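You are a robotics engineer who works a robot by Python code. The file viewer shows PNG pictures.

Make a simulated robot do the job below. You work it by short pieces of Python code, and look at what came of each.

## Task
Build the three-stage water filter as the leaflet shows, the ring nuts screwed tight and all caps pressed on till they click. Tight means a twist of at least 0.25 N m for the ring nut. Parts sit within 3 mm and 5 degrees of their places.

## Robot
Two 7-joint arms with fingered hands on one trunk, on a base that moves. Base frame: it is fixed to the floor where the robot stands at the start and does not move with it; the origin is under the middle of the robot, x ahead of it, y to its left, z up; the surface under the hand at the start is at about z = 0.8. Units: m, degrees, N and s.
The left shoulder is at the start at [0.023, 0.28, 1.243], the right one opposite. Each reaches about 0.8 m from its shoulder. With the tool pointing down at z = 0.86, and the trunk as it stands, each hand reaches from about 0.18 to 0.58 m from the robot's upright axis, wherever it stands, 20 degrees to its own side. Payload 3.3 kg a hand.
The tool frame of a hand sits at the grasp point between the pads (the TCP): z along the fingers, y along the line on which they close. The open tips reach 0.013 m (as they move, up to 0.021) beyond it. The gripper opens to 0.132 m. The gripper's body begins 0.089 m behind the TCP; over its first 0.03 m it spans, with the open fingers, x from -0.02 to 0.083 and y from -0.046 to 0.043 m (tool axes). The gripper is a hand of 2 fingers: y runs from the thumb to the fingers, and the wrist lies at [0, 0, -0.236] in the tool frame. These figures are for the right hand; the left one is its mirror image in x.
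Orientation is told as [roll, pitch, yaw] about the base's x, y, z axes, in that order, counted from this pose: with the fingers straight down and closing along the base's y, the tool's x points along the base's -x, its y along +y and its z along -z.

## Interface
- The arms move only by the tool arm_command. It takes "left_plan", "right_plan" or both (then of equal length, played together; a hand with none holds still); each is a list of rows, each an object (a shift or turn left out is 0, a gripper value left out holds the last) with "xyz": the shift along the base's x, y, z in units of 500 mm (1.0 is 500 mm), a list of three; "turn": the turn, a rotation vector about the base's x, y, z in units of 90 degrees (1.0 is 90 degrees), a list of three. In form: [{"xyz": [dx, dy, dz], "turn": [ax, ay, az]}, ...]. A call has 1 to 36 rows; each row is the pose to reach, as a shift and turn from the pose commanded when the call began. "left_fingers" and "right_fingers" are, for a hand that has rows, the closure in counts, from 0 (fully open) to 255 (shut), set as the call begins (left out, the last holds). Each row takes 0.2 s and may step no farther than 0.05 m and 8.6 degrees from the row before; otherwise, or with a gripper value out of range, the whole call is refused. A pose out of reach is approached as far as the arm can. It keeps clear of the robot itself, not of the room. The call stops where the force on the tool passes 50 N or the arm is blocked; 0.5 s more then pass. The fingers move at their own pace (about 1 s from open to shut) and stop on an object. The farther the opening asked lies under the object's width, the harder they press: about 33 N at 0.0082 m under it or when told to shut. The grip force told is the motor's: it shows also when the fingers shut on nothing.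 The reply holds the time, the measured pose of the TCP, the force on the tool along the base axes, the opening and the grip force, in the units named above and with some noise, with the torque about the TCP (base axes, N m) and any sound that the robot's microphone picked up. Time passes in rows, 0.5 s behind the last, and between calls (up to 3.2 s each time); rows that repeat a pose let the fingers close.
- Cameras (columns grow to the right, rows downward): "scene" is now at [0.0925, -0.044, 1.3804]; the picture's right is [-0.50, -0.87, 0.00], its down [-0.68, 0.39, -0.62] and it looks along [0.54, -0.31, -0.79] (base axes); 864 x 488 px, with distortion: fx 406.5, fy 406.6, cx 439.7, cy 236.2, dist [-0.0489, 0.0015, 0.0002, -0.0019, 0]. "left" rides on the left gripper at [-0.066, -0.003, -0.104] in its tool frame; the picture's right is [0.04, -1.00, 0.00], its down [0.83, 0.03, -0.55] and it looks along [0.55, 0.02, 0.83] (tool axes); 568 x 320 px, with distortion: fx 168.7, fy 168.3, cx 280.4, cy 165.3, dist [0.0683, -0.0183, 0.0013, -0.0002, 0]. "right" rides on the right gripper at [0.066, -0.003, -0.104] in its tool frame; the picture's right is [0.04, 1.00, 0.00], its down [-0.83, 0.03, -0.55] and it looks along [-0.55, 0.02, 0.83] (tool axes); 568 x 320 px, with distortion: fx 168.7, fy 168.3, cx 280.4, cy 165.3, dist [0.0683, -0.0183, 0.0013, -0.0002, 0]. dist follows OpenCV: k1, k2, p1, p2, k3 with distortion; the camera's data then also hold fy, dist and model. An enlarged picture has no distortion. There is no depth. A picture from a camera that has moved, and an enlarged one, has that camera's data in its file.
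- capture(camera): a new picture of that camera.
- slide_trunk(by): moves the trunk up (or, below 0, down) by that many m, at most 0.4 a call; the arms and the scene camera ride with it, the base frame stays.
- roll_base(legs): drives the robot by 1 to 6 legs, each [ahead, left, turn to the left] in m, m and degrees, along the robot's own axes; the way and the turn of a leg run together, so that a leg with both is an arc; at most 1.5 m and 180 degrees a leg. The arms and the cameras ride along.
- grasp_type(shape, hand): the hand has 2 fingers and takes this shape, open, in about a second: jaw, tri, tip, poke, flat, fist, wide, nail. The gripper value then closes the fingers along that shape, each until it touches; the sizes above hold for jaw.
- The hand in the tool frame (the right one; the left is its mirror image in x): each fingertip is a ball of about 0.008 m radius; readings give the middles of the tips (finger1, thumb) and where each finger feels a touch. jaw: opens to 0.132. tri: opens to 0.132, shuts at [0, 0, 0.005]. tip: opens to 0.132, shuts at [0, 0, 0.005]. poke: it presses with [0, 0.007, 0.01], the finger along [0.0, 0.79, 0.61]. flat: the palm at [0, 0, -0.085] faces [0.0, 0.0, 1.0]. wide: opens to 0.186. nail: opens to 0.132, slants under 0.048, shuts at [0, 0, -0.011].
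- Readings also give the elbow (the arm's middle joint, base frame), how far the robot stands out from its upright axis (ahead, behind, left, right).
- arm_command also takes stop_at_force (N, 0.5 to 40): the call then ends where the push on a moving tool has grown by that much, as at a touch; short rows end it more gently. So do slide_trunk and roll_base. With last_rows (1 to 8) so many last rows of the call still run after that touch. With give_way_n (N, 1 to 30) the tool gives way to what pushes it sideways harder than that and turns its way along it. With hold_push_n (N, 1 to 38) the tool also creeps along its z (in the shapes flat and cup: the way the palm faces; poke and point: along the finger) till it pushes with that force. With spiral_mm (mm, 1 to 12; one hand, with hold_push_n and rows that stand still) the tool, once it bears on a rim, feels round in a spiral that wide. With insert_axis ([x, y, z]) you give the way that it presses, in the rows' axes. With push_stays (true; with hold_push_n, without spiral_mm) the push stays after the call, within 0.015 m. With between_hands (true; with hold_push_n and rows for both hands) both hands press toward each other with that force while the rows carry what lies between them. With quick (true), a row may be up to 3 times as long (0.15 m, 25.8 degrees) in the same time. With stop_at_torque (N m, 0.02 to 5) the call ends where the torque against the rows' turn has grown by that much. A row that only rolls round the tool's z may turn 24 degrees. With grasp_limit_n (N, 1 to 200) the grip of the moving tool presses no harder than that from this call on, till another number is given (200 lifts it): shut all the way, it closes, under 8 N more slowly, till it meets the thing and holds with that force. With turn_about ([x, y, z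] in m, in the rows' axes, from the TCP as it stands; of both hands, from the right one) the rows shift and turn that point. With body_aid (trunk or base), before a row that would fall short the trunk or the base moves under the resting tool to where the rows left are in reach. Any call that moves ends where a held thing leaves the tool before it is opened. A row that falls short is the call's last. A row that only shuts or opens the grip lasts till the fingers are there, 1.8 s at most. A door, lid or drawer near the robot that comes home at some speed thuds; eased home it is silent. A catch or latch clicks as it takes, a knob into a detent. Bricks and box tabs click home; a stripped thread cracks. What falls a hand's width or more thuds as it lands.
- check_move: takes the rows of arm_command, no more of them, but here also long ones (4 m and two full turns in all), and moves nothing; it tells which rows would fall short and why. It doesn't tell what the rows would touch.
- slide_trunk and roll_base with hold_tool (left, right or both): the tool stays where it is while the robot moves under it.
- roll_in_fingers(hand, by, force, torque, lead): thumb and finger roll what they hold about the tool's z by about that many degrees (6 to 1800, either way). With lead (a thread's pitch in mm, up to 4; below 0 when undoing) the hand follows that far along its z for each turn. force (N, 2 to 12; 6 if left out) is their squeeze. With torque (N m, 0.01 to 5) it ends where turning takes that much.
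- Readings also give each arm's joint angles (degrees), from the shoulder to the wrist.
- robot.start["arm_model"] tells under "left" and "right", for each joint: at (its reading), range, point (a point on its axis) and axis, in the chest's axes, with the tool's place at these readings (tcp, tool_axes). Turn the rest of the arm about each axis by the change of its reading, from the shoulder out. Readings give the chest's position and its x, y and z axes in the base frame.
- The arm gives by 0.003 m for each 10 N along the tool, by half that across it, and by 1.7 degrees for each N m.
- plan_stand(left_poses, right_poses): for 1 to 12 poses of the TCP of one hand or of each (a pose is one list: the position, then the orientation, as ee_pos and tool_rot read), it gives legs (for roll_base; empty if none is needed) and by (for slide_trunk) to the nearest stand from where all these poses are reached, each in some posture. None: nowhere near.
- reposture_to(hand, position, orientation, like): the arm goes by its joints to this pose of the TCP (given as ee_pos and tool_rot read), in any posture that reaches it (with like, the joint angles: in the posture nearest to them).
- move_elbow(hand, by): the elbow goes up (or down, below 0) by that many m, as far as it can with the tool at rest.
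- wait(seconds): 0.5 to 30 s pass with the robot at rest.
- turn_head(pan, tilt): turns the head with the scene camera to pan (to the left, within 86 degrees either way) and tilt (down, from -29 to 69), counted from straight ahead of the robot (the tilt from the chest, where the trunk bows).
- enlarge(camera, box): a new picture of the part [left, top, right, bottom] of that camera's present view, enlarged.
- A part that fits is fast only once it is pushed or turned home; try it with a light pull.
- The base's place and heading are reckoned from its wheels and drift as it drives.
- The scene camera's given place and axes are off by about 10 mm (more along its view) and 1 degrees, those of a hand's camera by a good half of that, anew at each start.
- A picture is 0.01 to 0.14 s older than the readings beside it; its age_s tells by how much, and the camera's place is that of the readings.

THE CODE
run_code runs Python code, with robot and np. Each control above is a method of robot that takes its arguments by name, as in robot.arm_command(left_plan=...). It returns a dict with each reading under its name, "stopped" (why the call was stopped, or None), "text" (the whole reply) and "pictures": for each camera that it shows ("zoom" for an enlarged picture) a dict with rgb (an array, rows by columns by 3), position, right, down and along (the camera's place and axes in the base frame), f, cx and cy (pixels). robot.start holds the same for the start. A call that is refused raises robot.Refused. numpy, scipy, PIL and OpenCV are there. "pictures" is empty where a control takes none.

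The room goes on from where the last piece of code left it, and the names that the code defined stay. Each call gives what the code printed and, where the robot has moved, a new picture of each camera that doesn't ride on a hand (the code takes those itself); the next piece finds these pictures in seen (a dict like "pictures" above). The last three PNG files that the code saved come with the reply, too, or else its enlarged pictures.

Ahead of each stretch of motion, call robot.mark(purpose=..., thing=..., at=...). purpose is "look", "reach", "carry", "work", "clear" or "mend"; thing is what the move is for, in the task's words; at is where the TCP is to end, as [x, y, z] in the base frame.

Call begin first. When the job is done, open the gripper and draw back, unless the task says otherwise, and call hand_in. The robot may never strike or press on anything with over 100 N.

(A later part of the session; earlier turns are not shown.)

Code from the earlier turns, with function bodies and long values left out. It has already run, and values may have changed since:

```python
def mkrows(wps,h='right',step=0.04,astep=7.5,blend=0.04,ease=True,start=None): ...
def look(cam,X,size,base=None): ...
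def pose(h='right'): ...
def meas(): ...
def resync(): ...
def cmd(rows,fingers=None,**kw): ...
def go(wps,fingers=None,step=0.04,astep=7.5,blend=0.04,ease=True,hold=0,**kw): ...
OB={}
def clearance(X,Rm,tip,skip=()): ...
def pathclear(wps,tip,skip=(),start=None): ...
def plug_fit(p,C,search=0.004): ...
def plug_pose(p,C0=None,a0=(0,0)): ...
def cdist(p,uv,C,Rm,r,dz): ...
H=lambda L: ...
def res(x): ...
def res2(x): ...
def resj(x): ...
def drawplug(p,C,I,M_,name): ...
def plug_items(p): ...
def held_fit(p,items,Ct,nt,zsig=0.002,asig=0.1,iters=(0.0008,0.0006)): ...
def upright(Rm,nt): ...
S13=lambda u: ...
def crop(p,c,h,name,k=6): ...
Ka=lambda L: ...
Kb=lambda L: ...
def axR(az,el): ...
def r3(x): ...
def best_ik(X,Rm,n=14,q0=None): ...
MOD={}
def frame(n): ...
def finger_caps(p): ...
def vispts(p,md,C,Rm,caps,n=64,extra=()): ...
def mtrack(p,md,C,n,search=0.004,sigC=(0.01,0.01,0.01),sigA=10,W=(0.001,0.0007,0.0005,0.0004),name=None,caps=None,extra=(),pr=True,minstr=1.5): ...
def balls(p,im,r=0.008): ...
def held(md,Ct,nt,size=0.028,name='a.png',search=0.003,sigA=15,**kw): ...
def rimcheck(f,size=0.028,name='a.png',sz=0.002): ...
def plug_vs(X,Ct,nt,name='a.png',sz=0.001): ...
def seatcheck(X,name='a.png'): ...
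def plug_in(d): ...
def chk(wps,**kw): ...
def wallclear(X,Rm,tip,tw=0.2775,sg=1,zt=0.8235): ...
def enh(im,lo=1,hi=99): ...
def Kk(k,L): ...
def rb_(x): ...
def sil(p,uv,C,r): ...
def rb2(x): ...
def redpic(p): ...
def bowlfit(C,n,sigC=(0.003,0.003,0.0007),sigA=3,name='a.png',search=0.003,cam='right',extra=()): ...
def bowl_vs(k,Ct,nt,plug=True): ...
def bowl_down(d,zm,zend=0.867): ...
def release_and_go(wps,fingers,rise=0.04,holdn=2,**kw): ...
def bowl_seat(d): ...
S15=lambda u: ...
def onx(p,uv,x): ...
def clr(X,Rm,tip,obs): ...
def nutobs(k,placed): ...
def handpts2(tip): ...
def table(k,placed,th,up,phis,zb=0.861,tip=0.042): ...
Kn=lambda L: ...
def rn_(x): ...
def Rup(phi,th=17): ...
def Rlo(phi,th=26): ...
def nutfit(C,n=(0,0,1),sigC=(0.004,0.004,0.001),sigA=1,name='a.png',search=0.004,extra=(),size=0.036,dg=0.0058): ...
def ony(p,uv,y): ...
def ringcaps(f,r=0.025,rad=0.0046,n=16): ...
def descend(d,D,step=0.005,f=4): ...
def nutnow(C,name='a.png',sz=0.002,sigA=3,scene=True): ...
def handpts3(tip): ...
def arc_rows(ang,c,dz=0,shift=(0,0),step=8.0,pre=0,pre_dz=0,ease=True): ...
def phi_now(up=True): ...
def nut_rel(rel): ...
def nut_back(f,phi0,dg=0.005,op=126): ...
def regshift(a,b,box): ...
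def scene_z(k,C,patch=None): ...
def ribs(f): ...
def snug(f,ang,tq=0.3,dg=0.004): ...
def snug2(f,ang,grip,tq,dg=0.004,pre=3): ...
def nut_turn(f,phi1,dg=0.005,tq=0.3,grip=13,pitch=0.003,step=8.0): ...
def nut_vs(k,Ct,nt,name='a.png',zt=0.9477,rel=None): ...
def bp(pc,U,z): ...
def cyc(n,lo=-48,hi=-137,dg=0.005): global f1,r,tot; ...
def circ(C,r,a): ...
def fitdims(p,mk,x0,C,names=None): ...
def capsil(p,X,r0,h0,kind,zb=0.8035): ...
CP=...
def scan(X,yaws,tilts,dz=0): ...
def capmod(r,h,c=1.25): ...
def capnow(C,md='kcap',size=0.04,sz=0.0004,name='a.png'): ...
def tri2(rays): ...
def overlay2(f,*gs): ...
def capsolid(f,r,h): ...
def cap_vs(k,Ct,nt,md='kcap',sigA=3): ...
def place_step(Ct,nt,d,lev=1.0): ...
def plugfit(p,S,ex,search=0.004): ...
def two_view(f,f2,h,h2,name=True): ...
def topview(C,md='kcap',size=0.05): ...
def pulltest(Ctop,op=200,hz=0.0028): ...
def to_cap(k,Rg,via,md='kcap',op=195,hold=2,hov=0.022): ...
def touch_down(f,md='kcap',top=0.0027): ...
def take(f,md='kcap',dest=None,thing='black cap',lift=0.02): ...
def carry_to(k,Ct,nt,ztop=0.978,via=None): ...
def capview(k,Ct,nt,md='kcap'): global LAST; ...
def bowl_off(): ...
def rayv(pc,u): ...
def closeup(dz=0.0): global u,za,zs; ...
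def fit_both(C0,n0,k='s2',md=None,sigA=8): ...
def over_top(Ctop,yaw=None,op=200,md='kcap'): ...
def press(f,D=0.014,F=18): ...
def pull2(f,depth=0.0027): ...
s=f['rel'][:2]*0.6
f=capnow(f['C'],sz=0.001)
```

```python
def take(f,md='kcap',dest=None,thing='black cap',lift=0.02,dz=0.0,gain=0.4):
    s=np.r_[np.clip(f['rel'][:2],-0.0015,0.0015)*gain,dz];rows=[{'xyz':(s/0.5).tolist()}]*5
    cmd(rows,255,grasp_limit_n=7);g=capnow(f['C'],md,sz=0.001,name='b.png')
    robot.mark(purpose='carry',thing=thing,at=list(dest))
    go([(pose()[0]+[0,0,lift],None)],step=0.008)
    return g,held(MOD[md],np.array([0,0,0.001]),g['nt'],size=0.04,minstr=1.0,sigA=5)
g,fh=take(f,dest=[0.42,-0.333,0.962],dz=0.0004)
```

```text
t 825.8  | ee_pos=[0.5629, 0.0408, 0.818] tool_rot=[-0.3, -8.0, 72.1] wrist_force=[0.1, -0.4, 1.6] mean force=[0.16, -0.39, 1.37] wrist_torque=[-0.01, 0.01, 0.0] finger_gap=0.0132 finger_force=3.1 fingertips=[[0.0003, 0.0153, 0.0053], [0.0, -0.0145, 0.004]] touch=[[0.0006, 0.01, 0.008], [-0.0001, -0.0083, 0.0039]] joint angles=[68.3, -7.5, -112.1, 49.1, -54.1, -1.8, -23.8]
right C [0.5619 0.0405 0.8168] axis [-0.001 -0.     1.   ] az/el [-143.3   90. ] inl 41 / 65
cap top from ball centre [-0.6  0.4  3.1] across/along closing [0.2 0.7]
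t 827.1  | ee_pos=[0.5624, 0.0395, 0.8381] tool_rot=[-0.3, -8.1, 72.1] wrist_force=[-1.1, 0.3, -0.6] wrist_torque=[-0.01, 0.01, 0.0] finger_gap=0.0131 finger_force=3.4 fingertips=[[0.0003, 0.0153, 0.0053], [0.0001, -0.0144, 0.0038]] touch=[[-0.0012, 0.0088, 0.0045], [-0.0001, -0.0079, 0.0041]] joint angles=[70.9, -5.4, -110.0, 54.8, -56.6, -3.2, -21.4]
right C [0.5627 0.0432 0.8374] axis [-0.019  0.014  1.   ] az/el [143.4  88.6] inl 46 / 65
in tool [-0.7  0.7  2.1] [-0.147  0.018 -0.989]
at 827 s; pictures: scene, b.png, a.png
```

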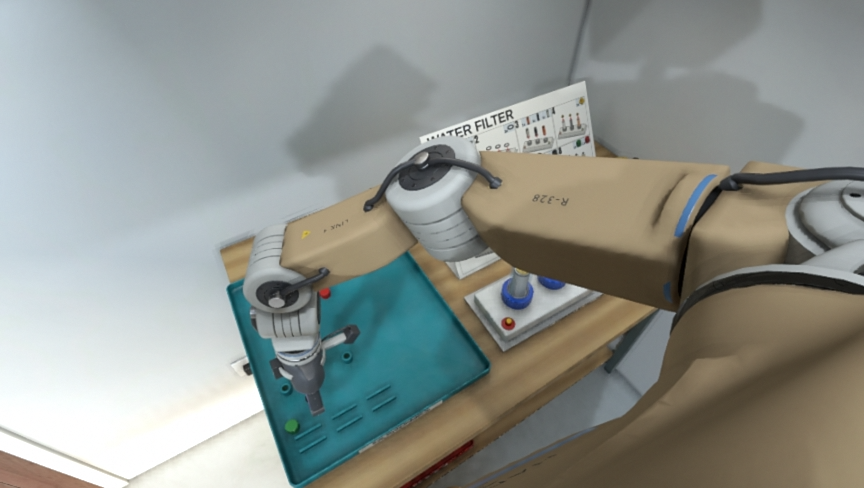

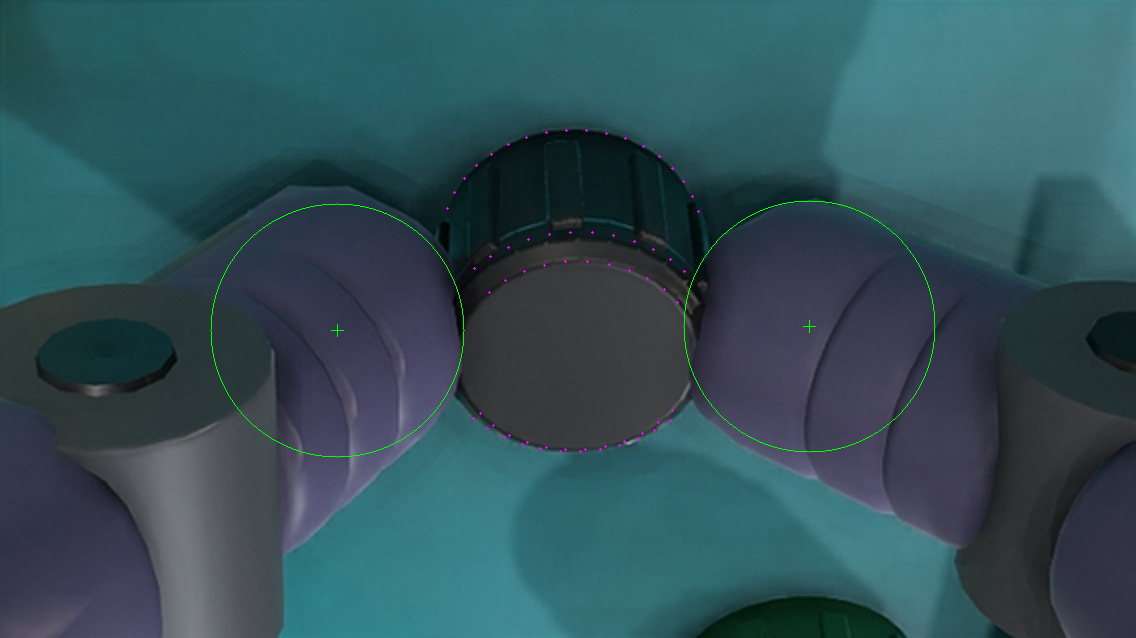

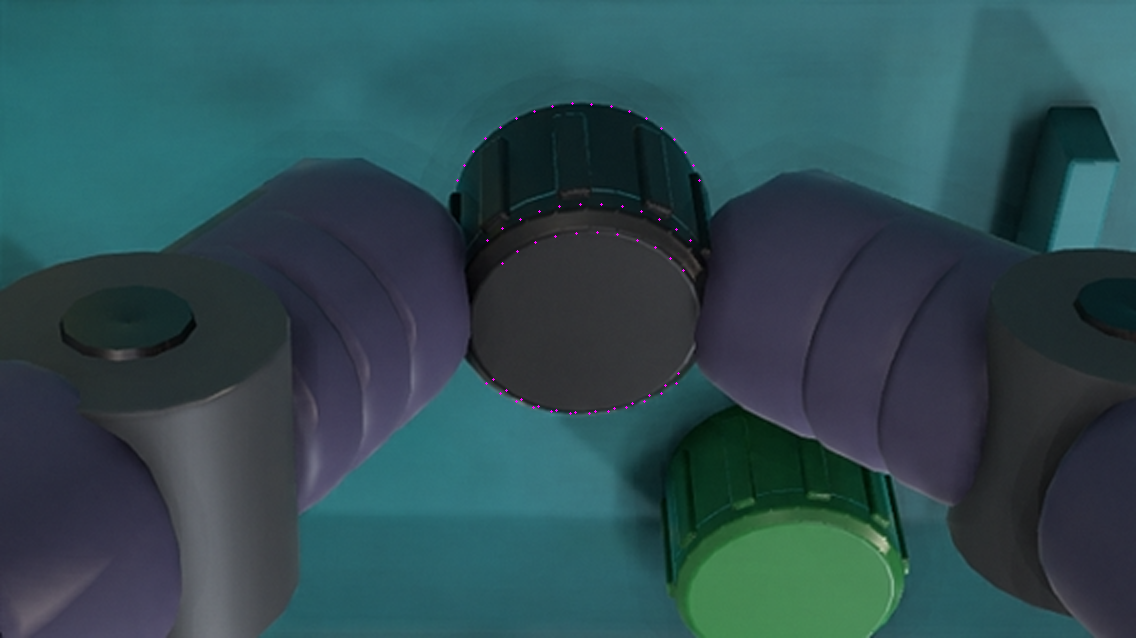

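```python
zg=look('right',CP['green'],0.04);fg=mtrack(zg,MOD['ccap'],CP['green']+[0,0,0.001],[0,0,1],search=0.004,sigC=(0.004,0.004,0.001),sigA=0.3,minstr=1.0,name='c.png')
OB.pop('kcap1');Ct=np.array([-0.0005,0.0005,0.0015]);nt=fh['nt']
r=carry_to('s1',Ct,nt)
D,Ct,nt=capview('s1',Ct,nt)
```

```text
right C [0.5565 0.0927 0.8185] axis [0. 0. 1.] az/el [19.4 90. ] inl 68 / 96
every row is in reach (0.0254, 'p2')
t 831.0  | ee_pos=[0.4217, -0.332, 0.9789] tool_rot=[1.2, -8.7, 71.7] wrist_force=[0.1, 0.3, -0.7] wrist_torque=[0.0, -0.03, 0.01] finger_gap=0.0131 finger_force=3.0 fingertips=[[-0.0002, 0.014, 0.0046], [-0.0003, -0.014, 0.0053]] touch=[[-0.0002, 0.0096, 0.0048], [-0.0003, -0.0082, 0.0044]] joint angles=[92.4, 70.5, -105.2, 103.3, -72.2, 5.0, -50.1]
right C [ 0.4206 -0.3309  0.9774] axis [ 0.026 -0.015  1.   ] az/el [-29.6  88.3] inl 51 / 60
right plug [ 0.4193 -0.3333  0.9318] 23.5
scene plug [ 0.4201 -0.3326  0.9318] 32.2
scene C [ 0.4213 -0.331   0.9773] axis [ 0.039 -0.038  0.999] az/el [-43.9  86.9] inl 42 / 55
target from cap top [ -1.2  -2.  -46. ] miss [0.05, 0.11] cap in tool [-0.4  0.5  1.1]
axis [ 0.033 -0.026  0.999]
at 831 s; pictures: scene, c.png, a.png, b.png
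```

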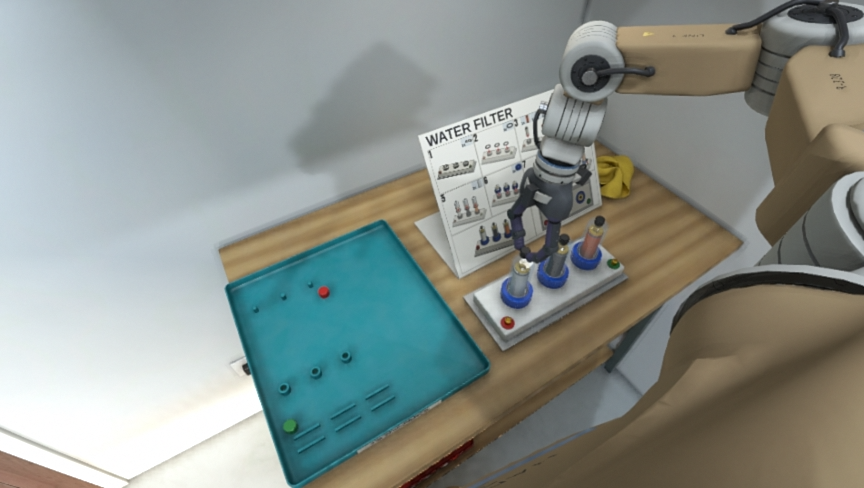

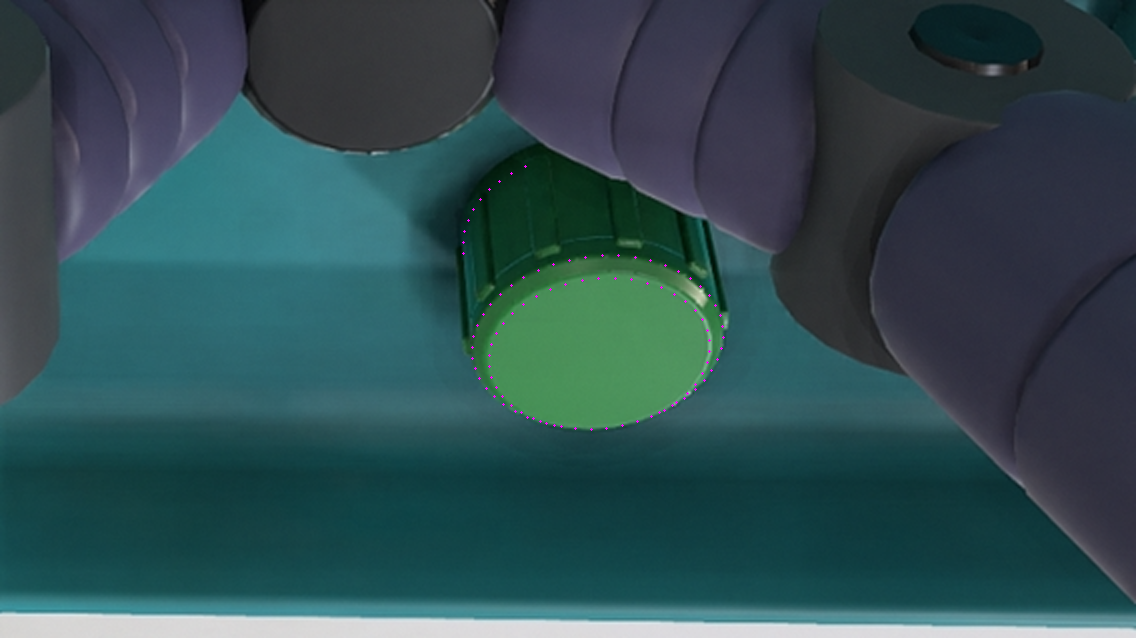

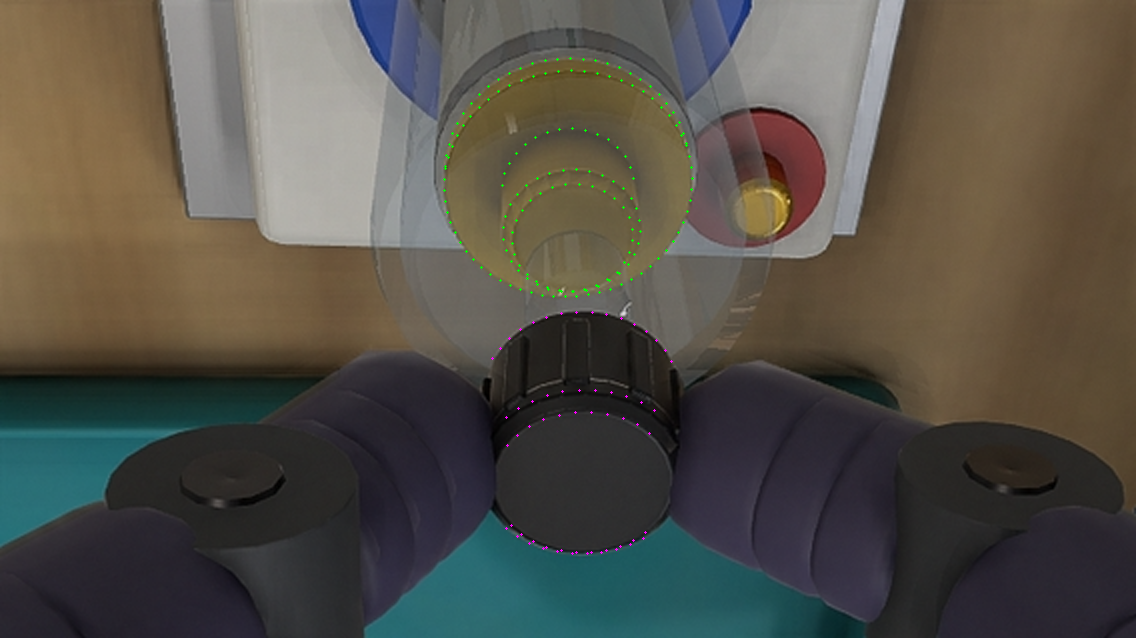

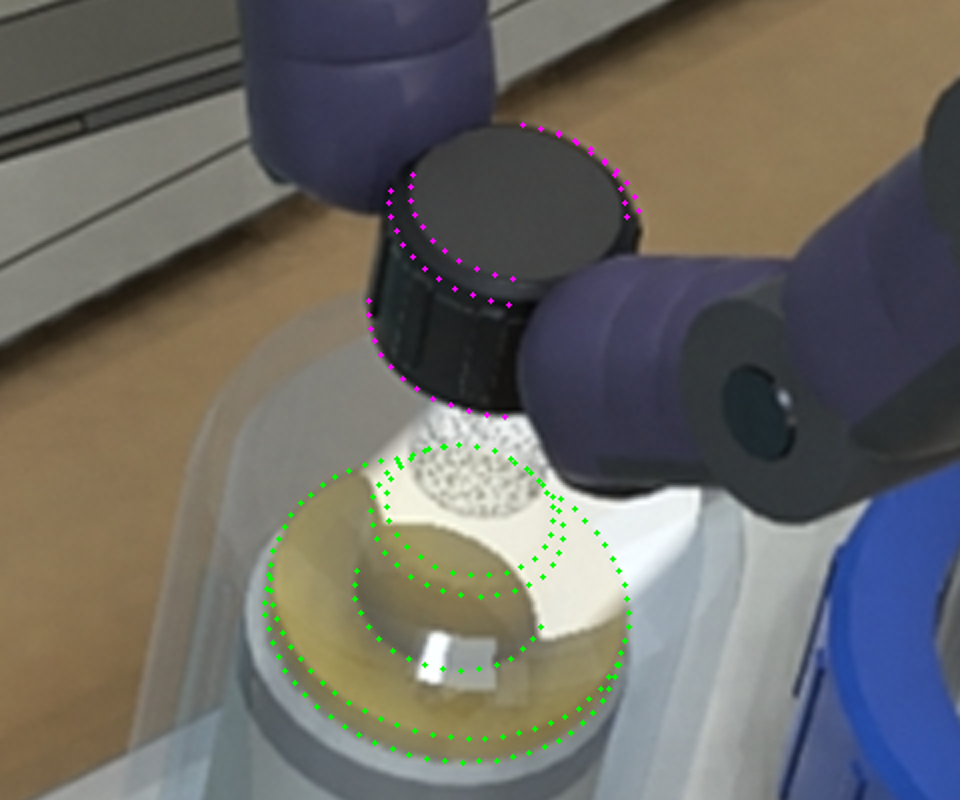

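```python
bowl_off()
```

```text
[ 0.1  0.6 14.4] [ 0.1  0.7 15.5] [ 0.2  0.4 15.5]
at 831 s; pictures: a.png, b.png
```

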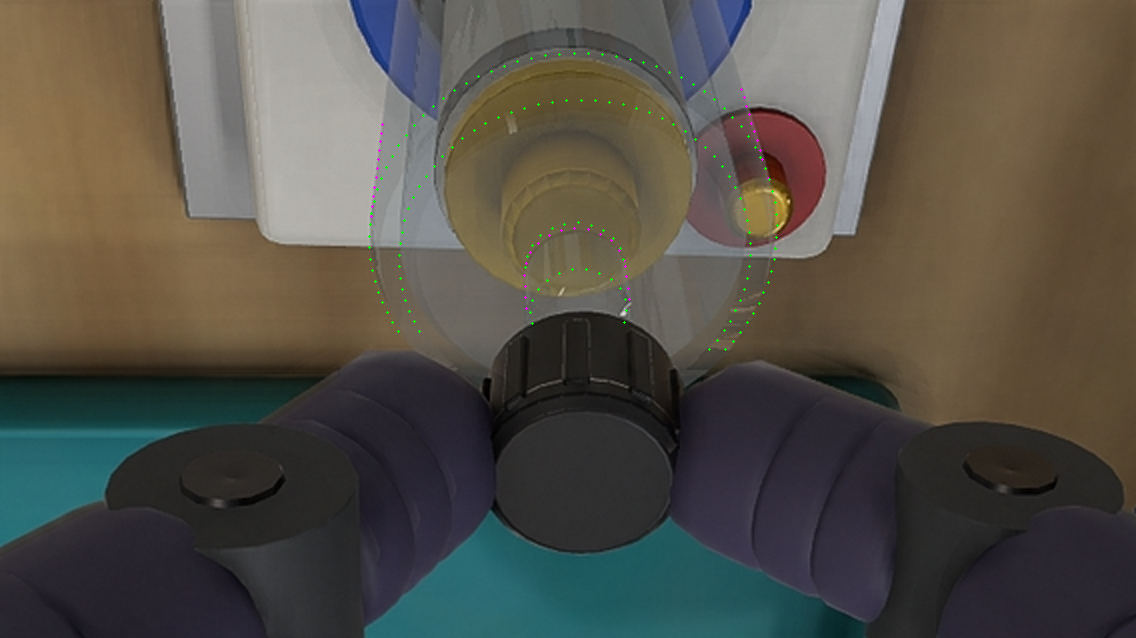

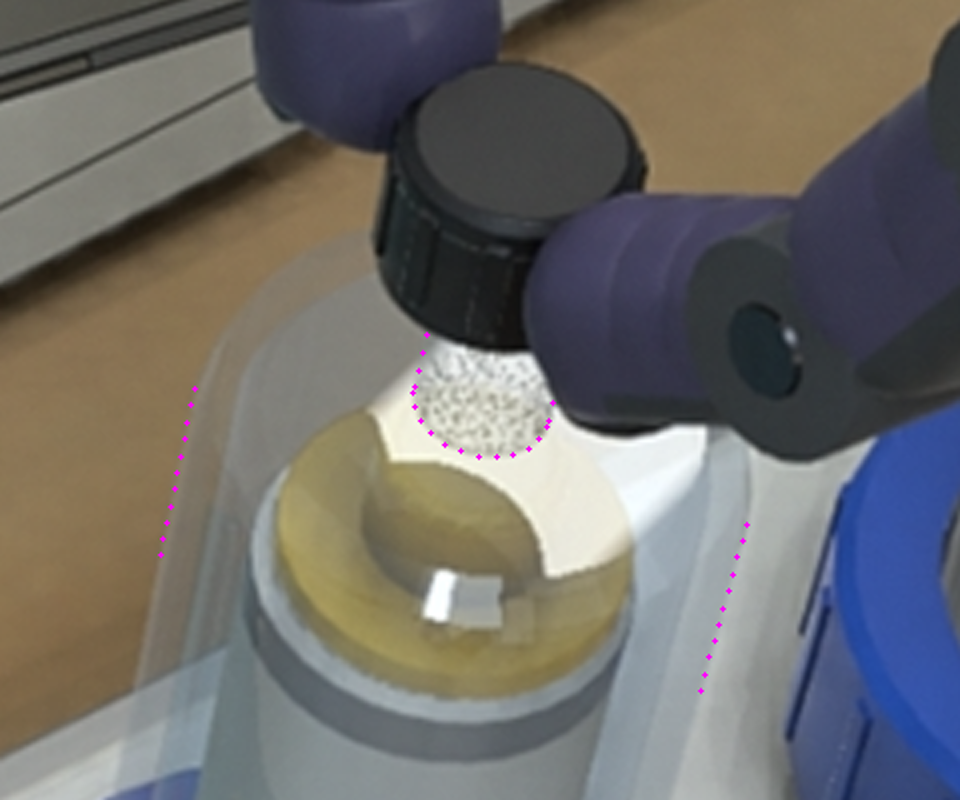

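```python
NO=np.array([0.00015,0.00055,0])
r=place_step(Ct,nt,np.r_[(D+NO)[:2]*0.75,-0.0065],lev=0.8)
D,Ct,nt=capview('s1',Ct,nt);print('to nipple',((D+NO)*1e3).round(1))
```

```text
t 831.9  | ee_pos=[0.4196, -0.3344, 0.9734] tool_rot=[-0.5, -8.1, 71.9] wrist_force=[0.6, 0.0, -0.1] wrist_torque=[0.01, -0.02, -0.04] finger_gap=0.0131 finger_force=3.4 fingertips=[[-0.0002, 0.014, 0.0046], [-0.0003, -0.014, 0.0053]] touch=[[0.0001, 0.0088, 0.0058], [0.0003, -0.0083, 0.0041]] joint angles=[91.3, 71.6, -105.3, 104.9, -70.3, 2.6, -50.0]
right C [ 0.4202 -0.3324  0.9718] axis [0.007 0.    1.   ] az/el [ 0.6 89.6] inl 52 / 59
right plug [ 0.4197 -0.3329  0.9321] 25.6
scene plug [ 0.42   -0.3325  0.932 ] 32.7
scene C [ 0.4203 -0.3321  0.9718] axis [ 0.02  -0.016  1.   ] az/el [-38.2  88.5] inl 44 / 54
target from cap top [ -0.5  -0.5 -39.8] miss [0.07, 0.13] cap in tool [-0.7  0.5  1.6]
axis [ 0.014 -0.008  1.   ]
to nipple [ -0.3   0.1 -39.8]
at 832 s; pictures: scene, a.png, b.png
```

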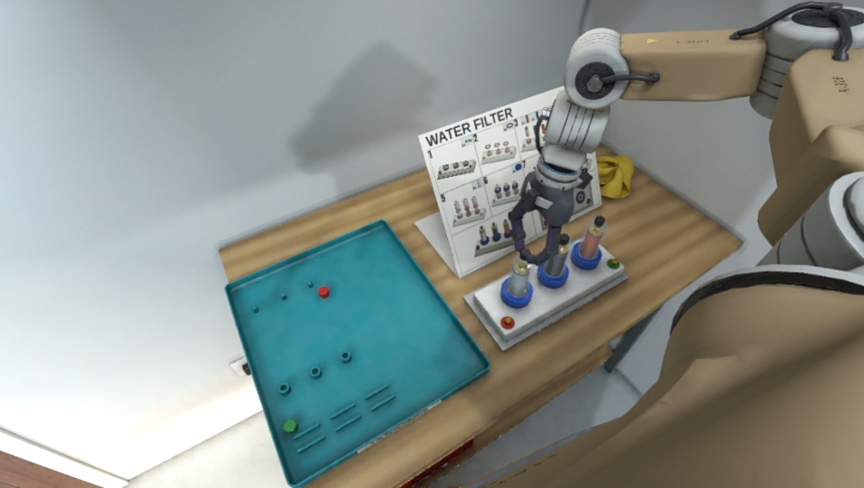

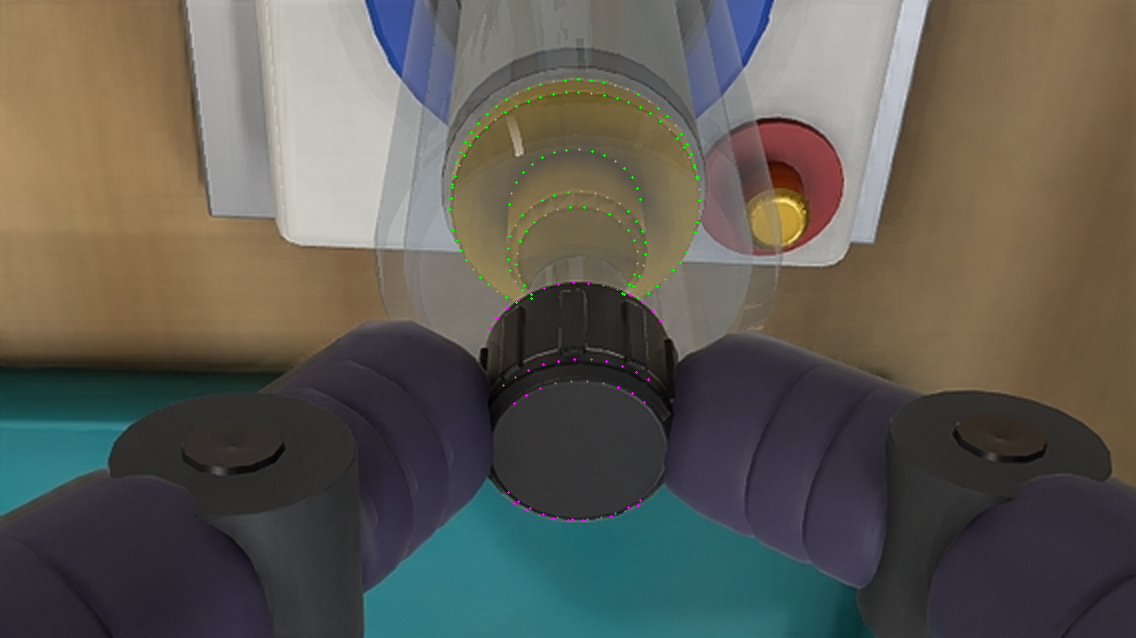

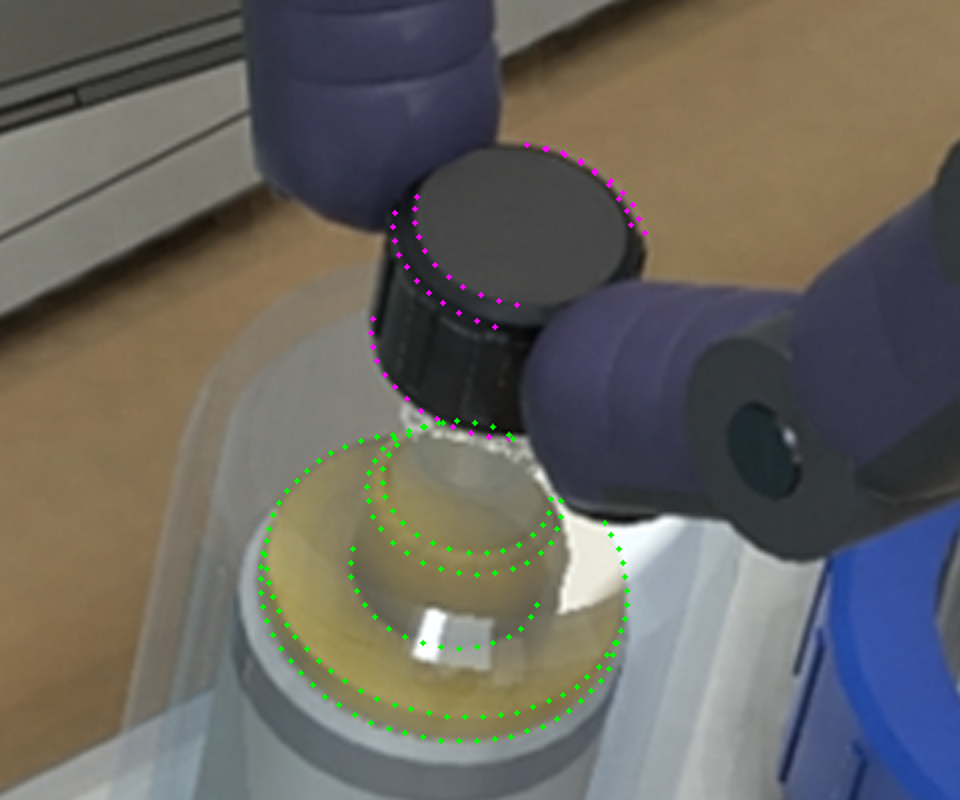

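```python
r=descend([-0.0001,0.0001],0.0095,0.002,f=4)
D,Ct,nt=capview('s1',Ct,nt);print('to nipple',((D+NO)*1e3).round(1))
```

```text
t 833.2  | ee_pos=[0.4182, -0.3339, 0.9633] tool_rot=[-0.5, -8.1, 71.9] wrist_force=[1.0, 0.3, 0.5] wrist_torque=[0.0, 0.0, 0.05] finger_gap=0.0132 finger_force=3.3 fingertips=[[-0.0002, 0.014, 0.0046], [-0.0003, -0.0139, 0.0043]] touch=[[-0.0006, 0.009, 0.0057], [0.0, -0.0082, 0.0046]] joint angles=[89.8, 71.4, -105.7, 104.2, -68.6, 1.9, -50.7]
right C [ 0.4188 -0.3335  0.9613] axis [ 0.012 -0.014  1.   ] az/el [-49.4  88.9] inl 52 / 59
right plug [ 0.4187 -0.3342  0.9319] 23.5
scene plug [ 0.4201 -0.3326  0.9319] 32.0
scene C [ 0.4203 -0.3332  0.9613] axis [ 0.025 -0.033  0.999] az/el [-52.7  87.6] inl 44 / 54
target from cap top [  0.   -0.1 -30.3] miss [0.0, 0.0] cap in tool [-0.3  0.4  0.7]
axis [ 0.019 -0.023  1.   ]
to nipple [  0.2   0.5 -30.3]
at 833 s; pictures: scene, a.png, b.png
```

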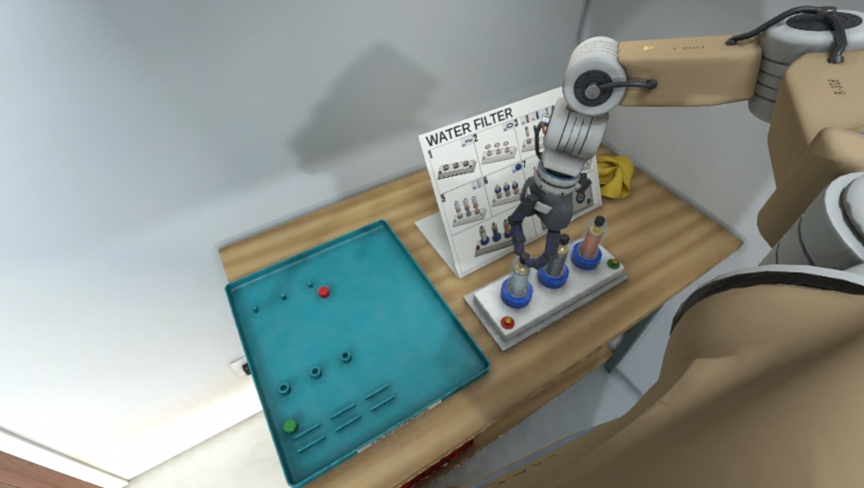

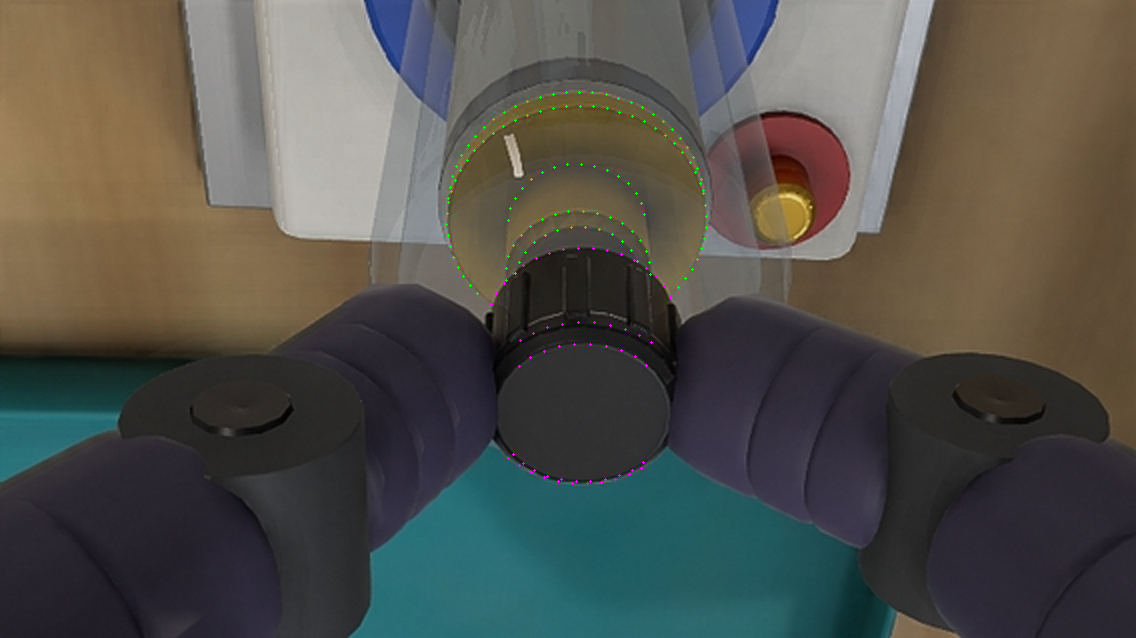

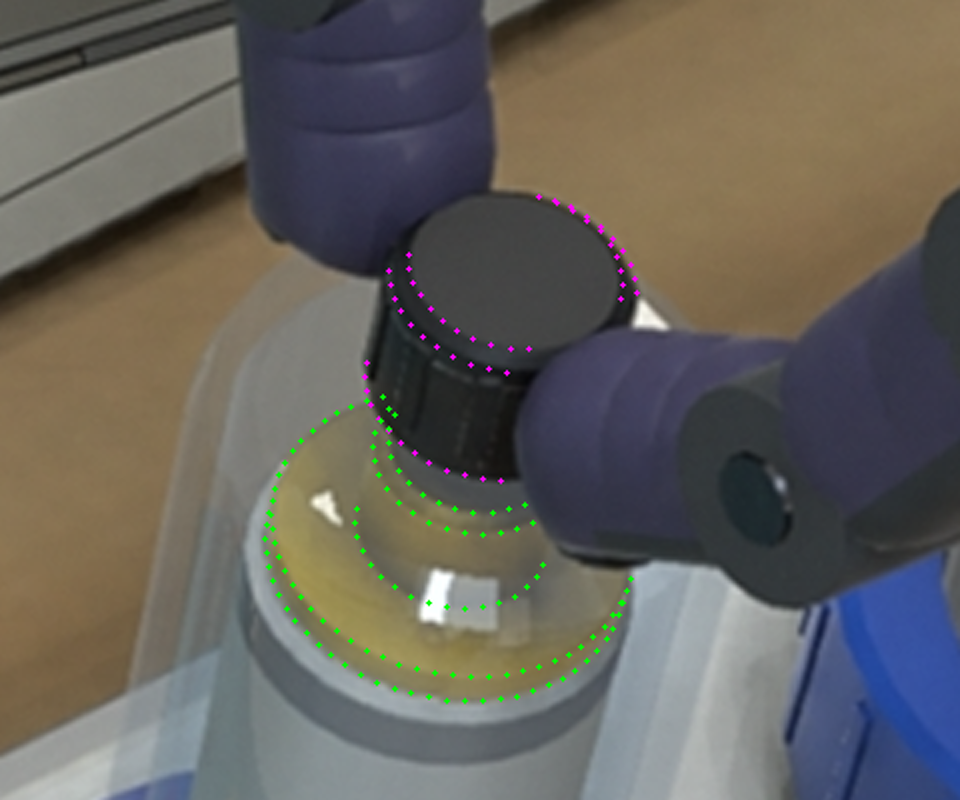

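```python
robot.mark(purpose='work',thing='black cap',at=[0.4197,-0.333,0.974])
f=over_top(np.array([0.4195,-0.333,0.9622]))
```

```text
t 835.6  | ee_pos=[0.4179, -0.333, 0.9811] tool_rot=[-0.1, -0.1, 72.1] wrist_force=[-0.8, 0.2, 0.6] wrist_torque=[0.0, 0.0, -0.01] finger_gap=0.0283 finger_force=0.0 fingertips=[[-0.0003, 0.0216, 0.0047], [0.0, -0.0231, 0.0054]] joint angles=[93.1, 66.2, -106.3, 108.6, -76.5, -3.3, -41.3]
right C [ 0.4187 -0.3327  0.9615] axis [0.003 0.01  1.   ] az/el [73.5 89.4] inl 75 / 98
cap top from TCP [  1.3  -0.8 -20. ]
at 836 s; pictures: scene, a.png, b.png
```

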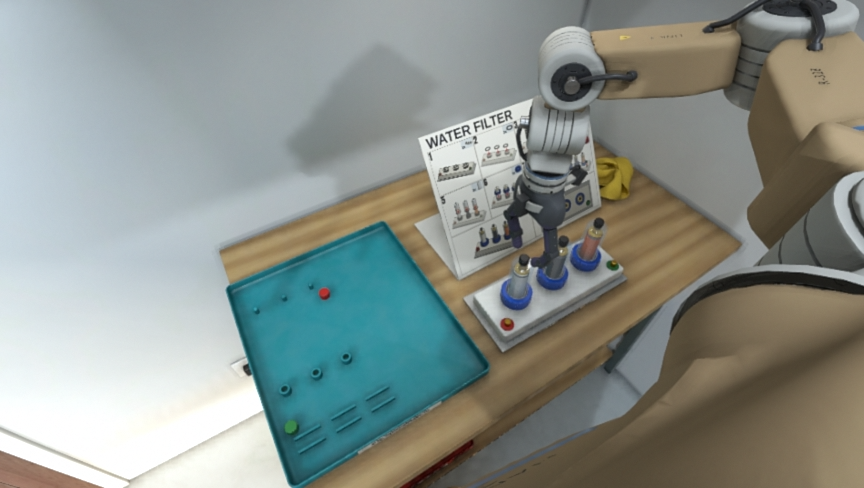

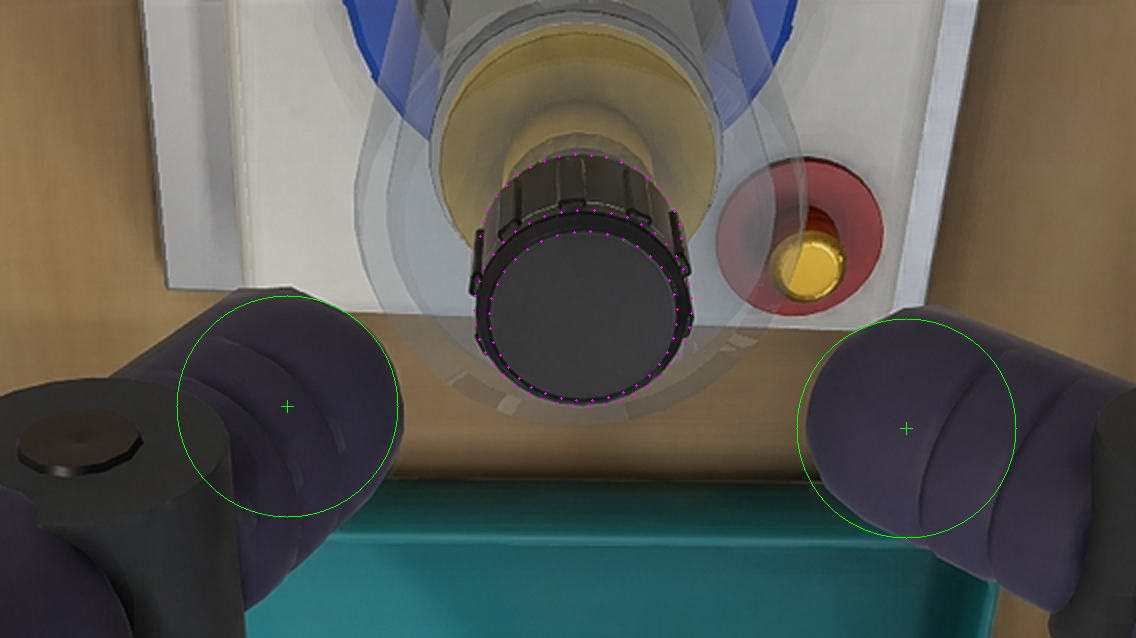

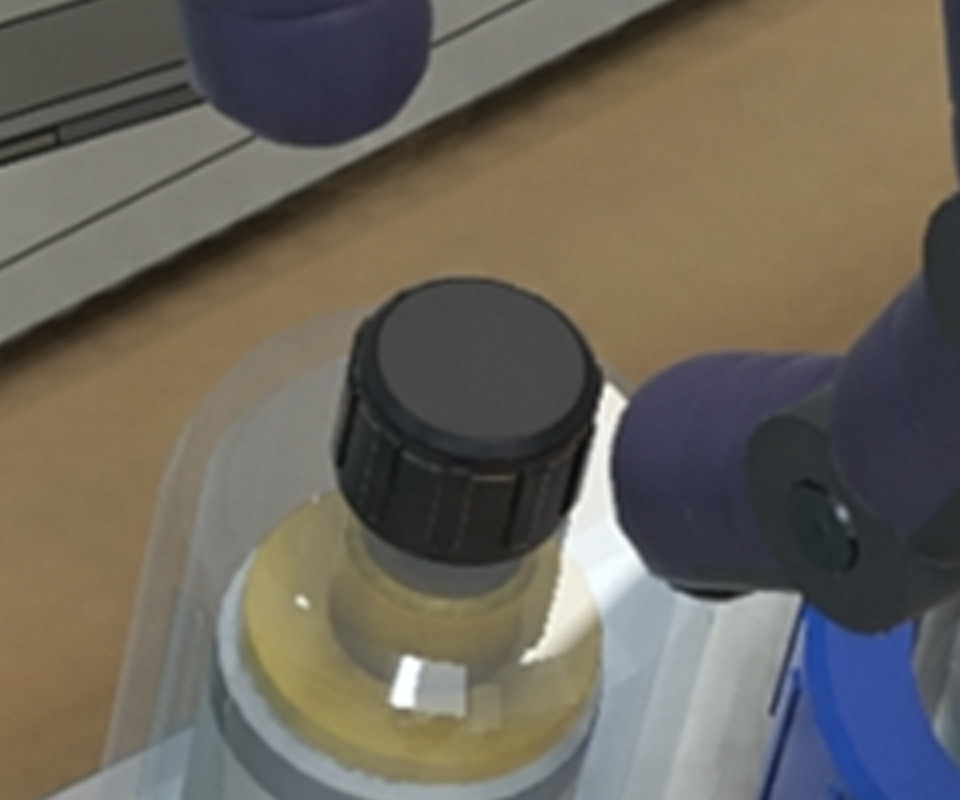

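```python
MOD['brass']={'c':[(12.9,0),(6.0,0),(6.0,8.7),(4.7,10)],'s':[(12.9,-1,0),(6.0,0,8.7),(4.7,8.7,10)],'l':[]}
zr=look('right',[0.398,-0.277,0.845],0.04);fr=mtrack(zr,MOD['brass'],[0.398,-0.277,0.841],[0,0,1],search=0.006,sigC=(0.005,0.005,0.0003),sigA=0.3,minstr=1.0,name='c.png')
Cc=f['C'].copy();r=press(f,0.018);print(r.get('heard'),pose()[0],meas()[0])
f=topview(Cc-[0,0,0.0015])
```

```text
right C [ 0.3968 -0.2782  0.841 ] axis [0.    0.002 1.   ] az/el [80.  89.9] inl 87 / 130
t 839.0 STOP:stopped in row 10 (right hand): the force on the tool changed by as much as was asked; the commanded pose now  | ee_pos=[0.4175, -0.3326, 0.9737] tool_rot=[0.0, -0.1, 72.1] wrist_force=[0.8, -0.2, 3.2] wrist_torque=[-0.01, -0.03, -0.02] finger_gap=0.0 finger_force=32.8 fingertips=[[0.0001, 0.0045, 0.0044], [-0.0004, -0.0049, 0.0026]] joint angles=[96.8, 65.5, -113.1, 108.0, -72.8, -2.7, -41.4]
   extra {'heard': 'snap'}
snap [ 0.4181 -0.3325  0.9745] [ 0.4181 -0.3325  0.9745]
right C [ 0.42   -0.3309  0.96  ] axis [0.009 0.017 1.   ] az/el [61.6 88.9] inl 28 / 35
cap top from TCP [  1.2   1.6 -15.3]
at 839 s; pictures: scene, c.png, a.png, b.png
```

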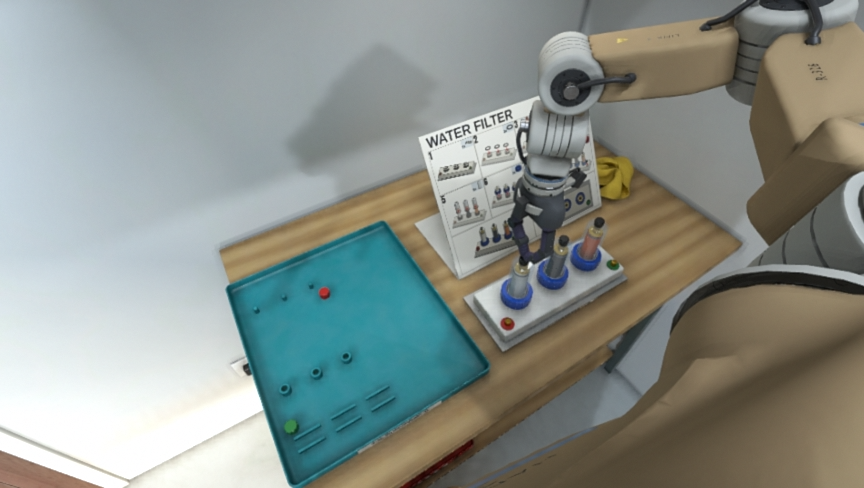

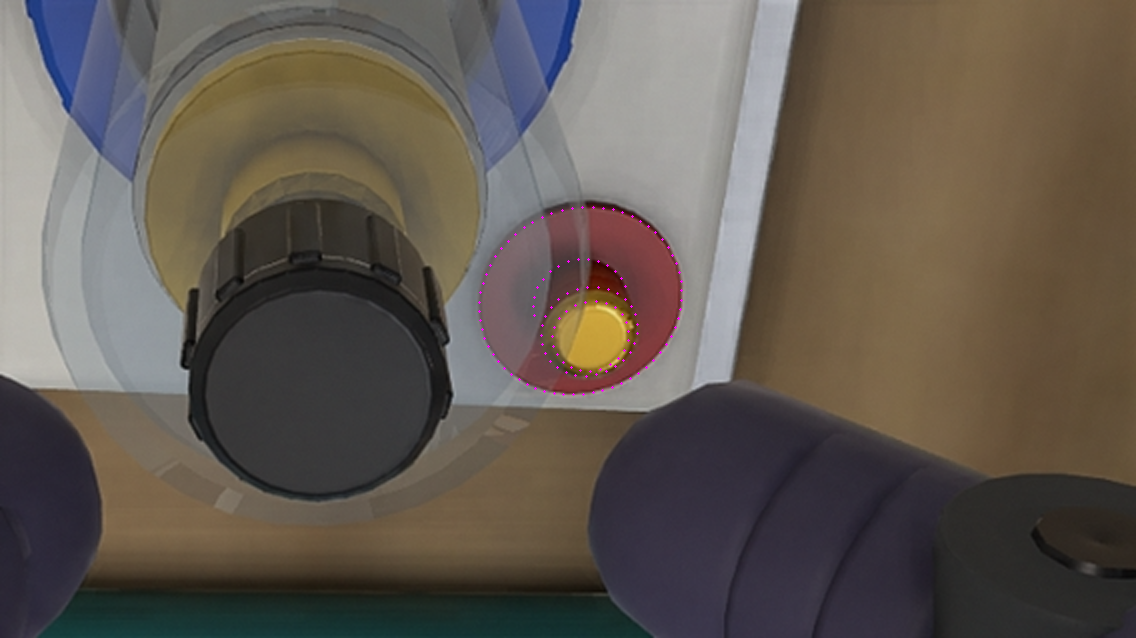

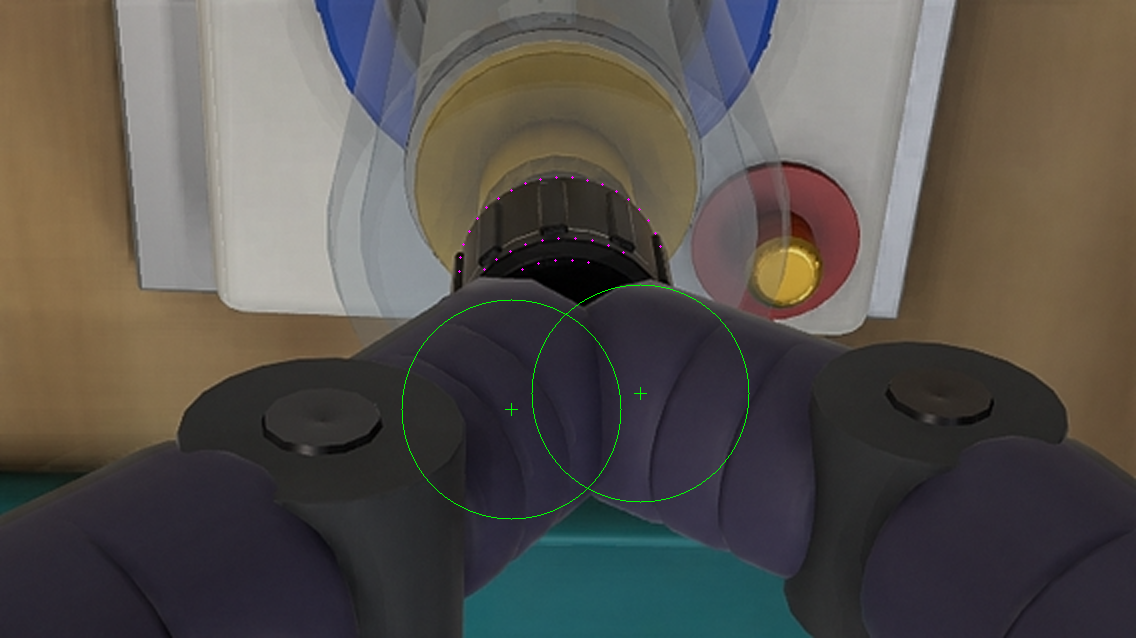

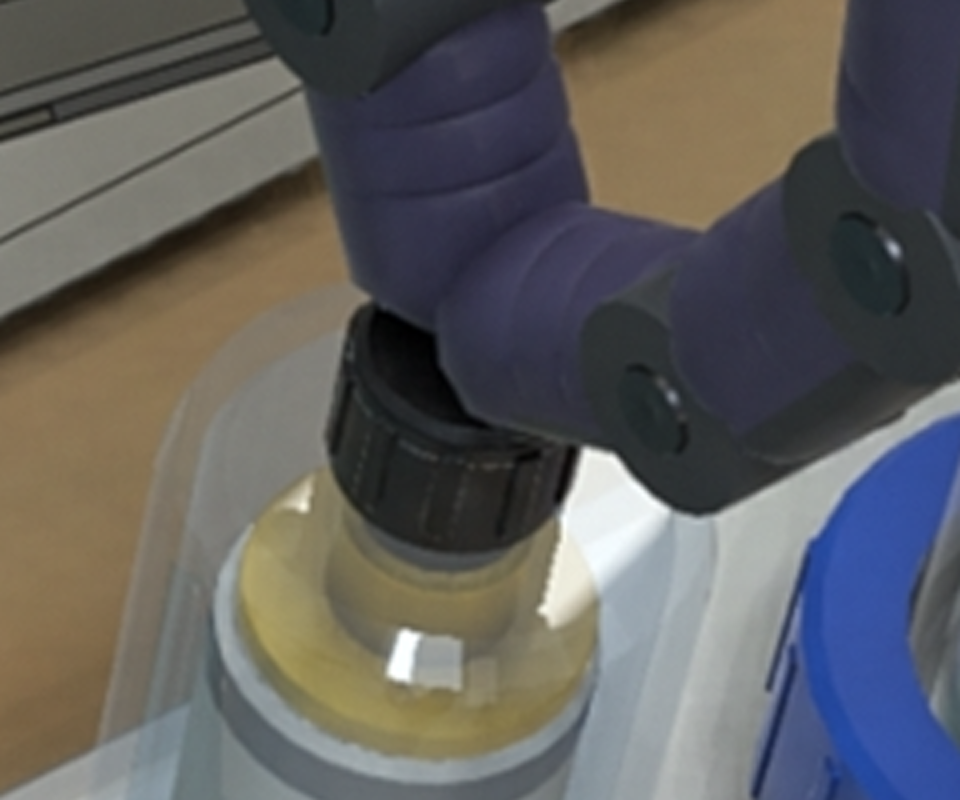

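```python
def beside(Ctop,hz,op=202,md='kcap'):
    p0,r0=pose();X=np.r_[Ctop[:2],Ctop[2]+hz]
    rows=[{'xyz':[0,0,0.003/0.5]}]*2+mkrows([(X,None)],step=0.006,start=(p0+[0,0,0.003],r0))
    for w in rows[2:]: w['xyz'][2]+=0.003/0.5
    cmd(rows,op,grasp_limit_n=200);return capnow(Ctop,md,sz=0.0006)
f=beside(np.array([0.4197,-0.3325,0.9602]),0.0052)
```

```text
t 840.5  | ee_pos=[0.4205, -0.3324, 0.9638] tool_rot=[0.0, -0.1, 72.1] wrist_force=[0.9, 0.4, 0.5] wrist_torque=[0.0, 0.0, 0.03] finger_gap=0.0272 finger_force=0.0 fingertips=[[0.0002, 0.0213, 0.0049], [0.0003, -0.0223, 0.0046]] joint angles=[94.9, 64.6, -113.3, 106.8, -71.1, -3.5, -41.8]
right C [ 0.4196 -0.3315  0.9601] axis [0.    0.002 1.   ] az/el [81.3 89.9] inl 79 / 98
cap top from ball centre [-1.   0.4  0.8] across/along closing [0.1 1.1]
at 841 s; pictures: scene, a.png
```

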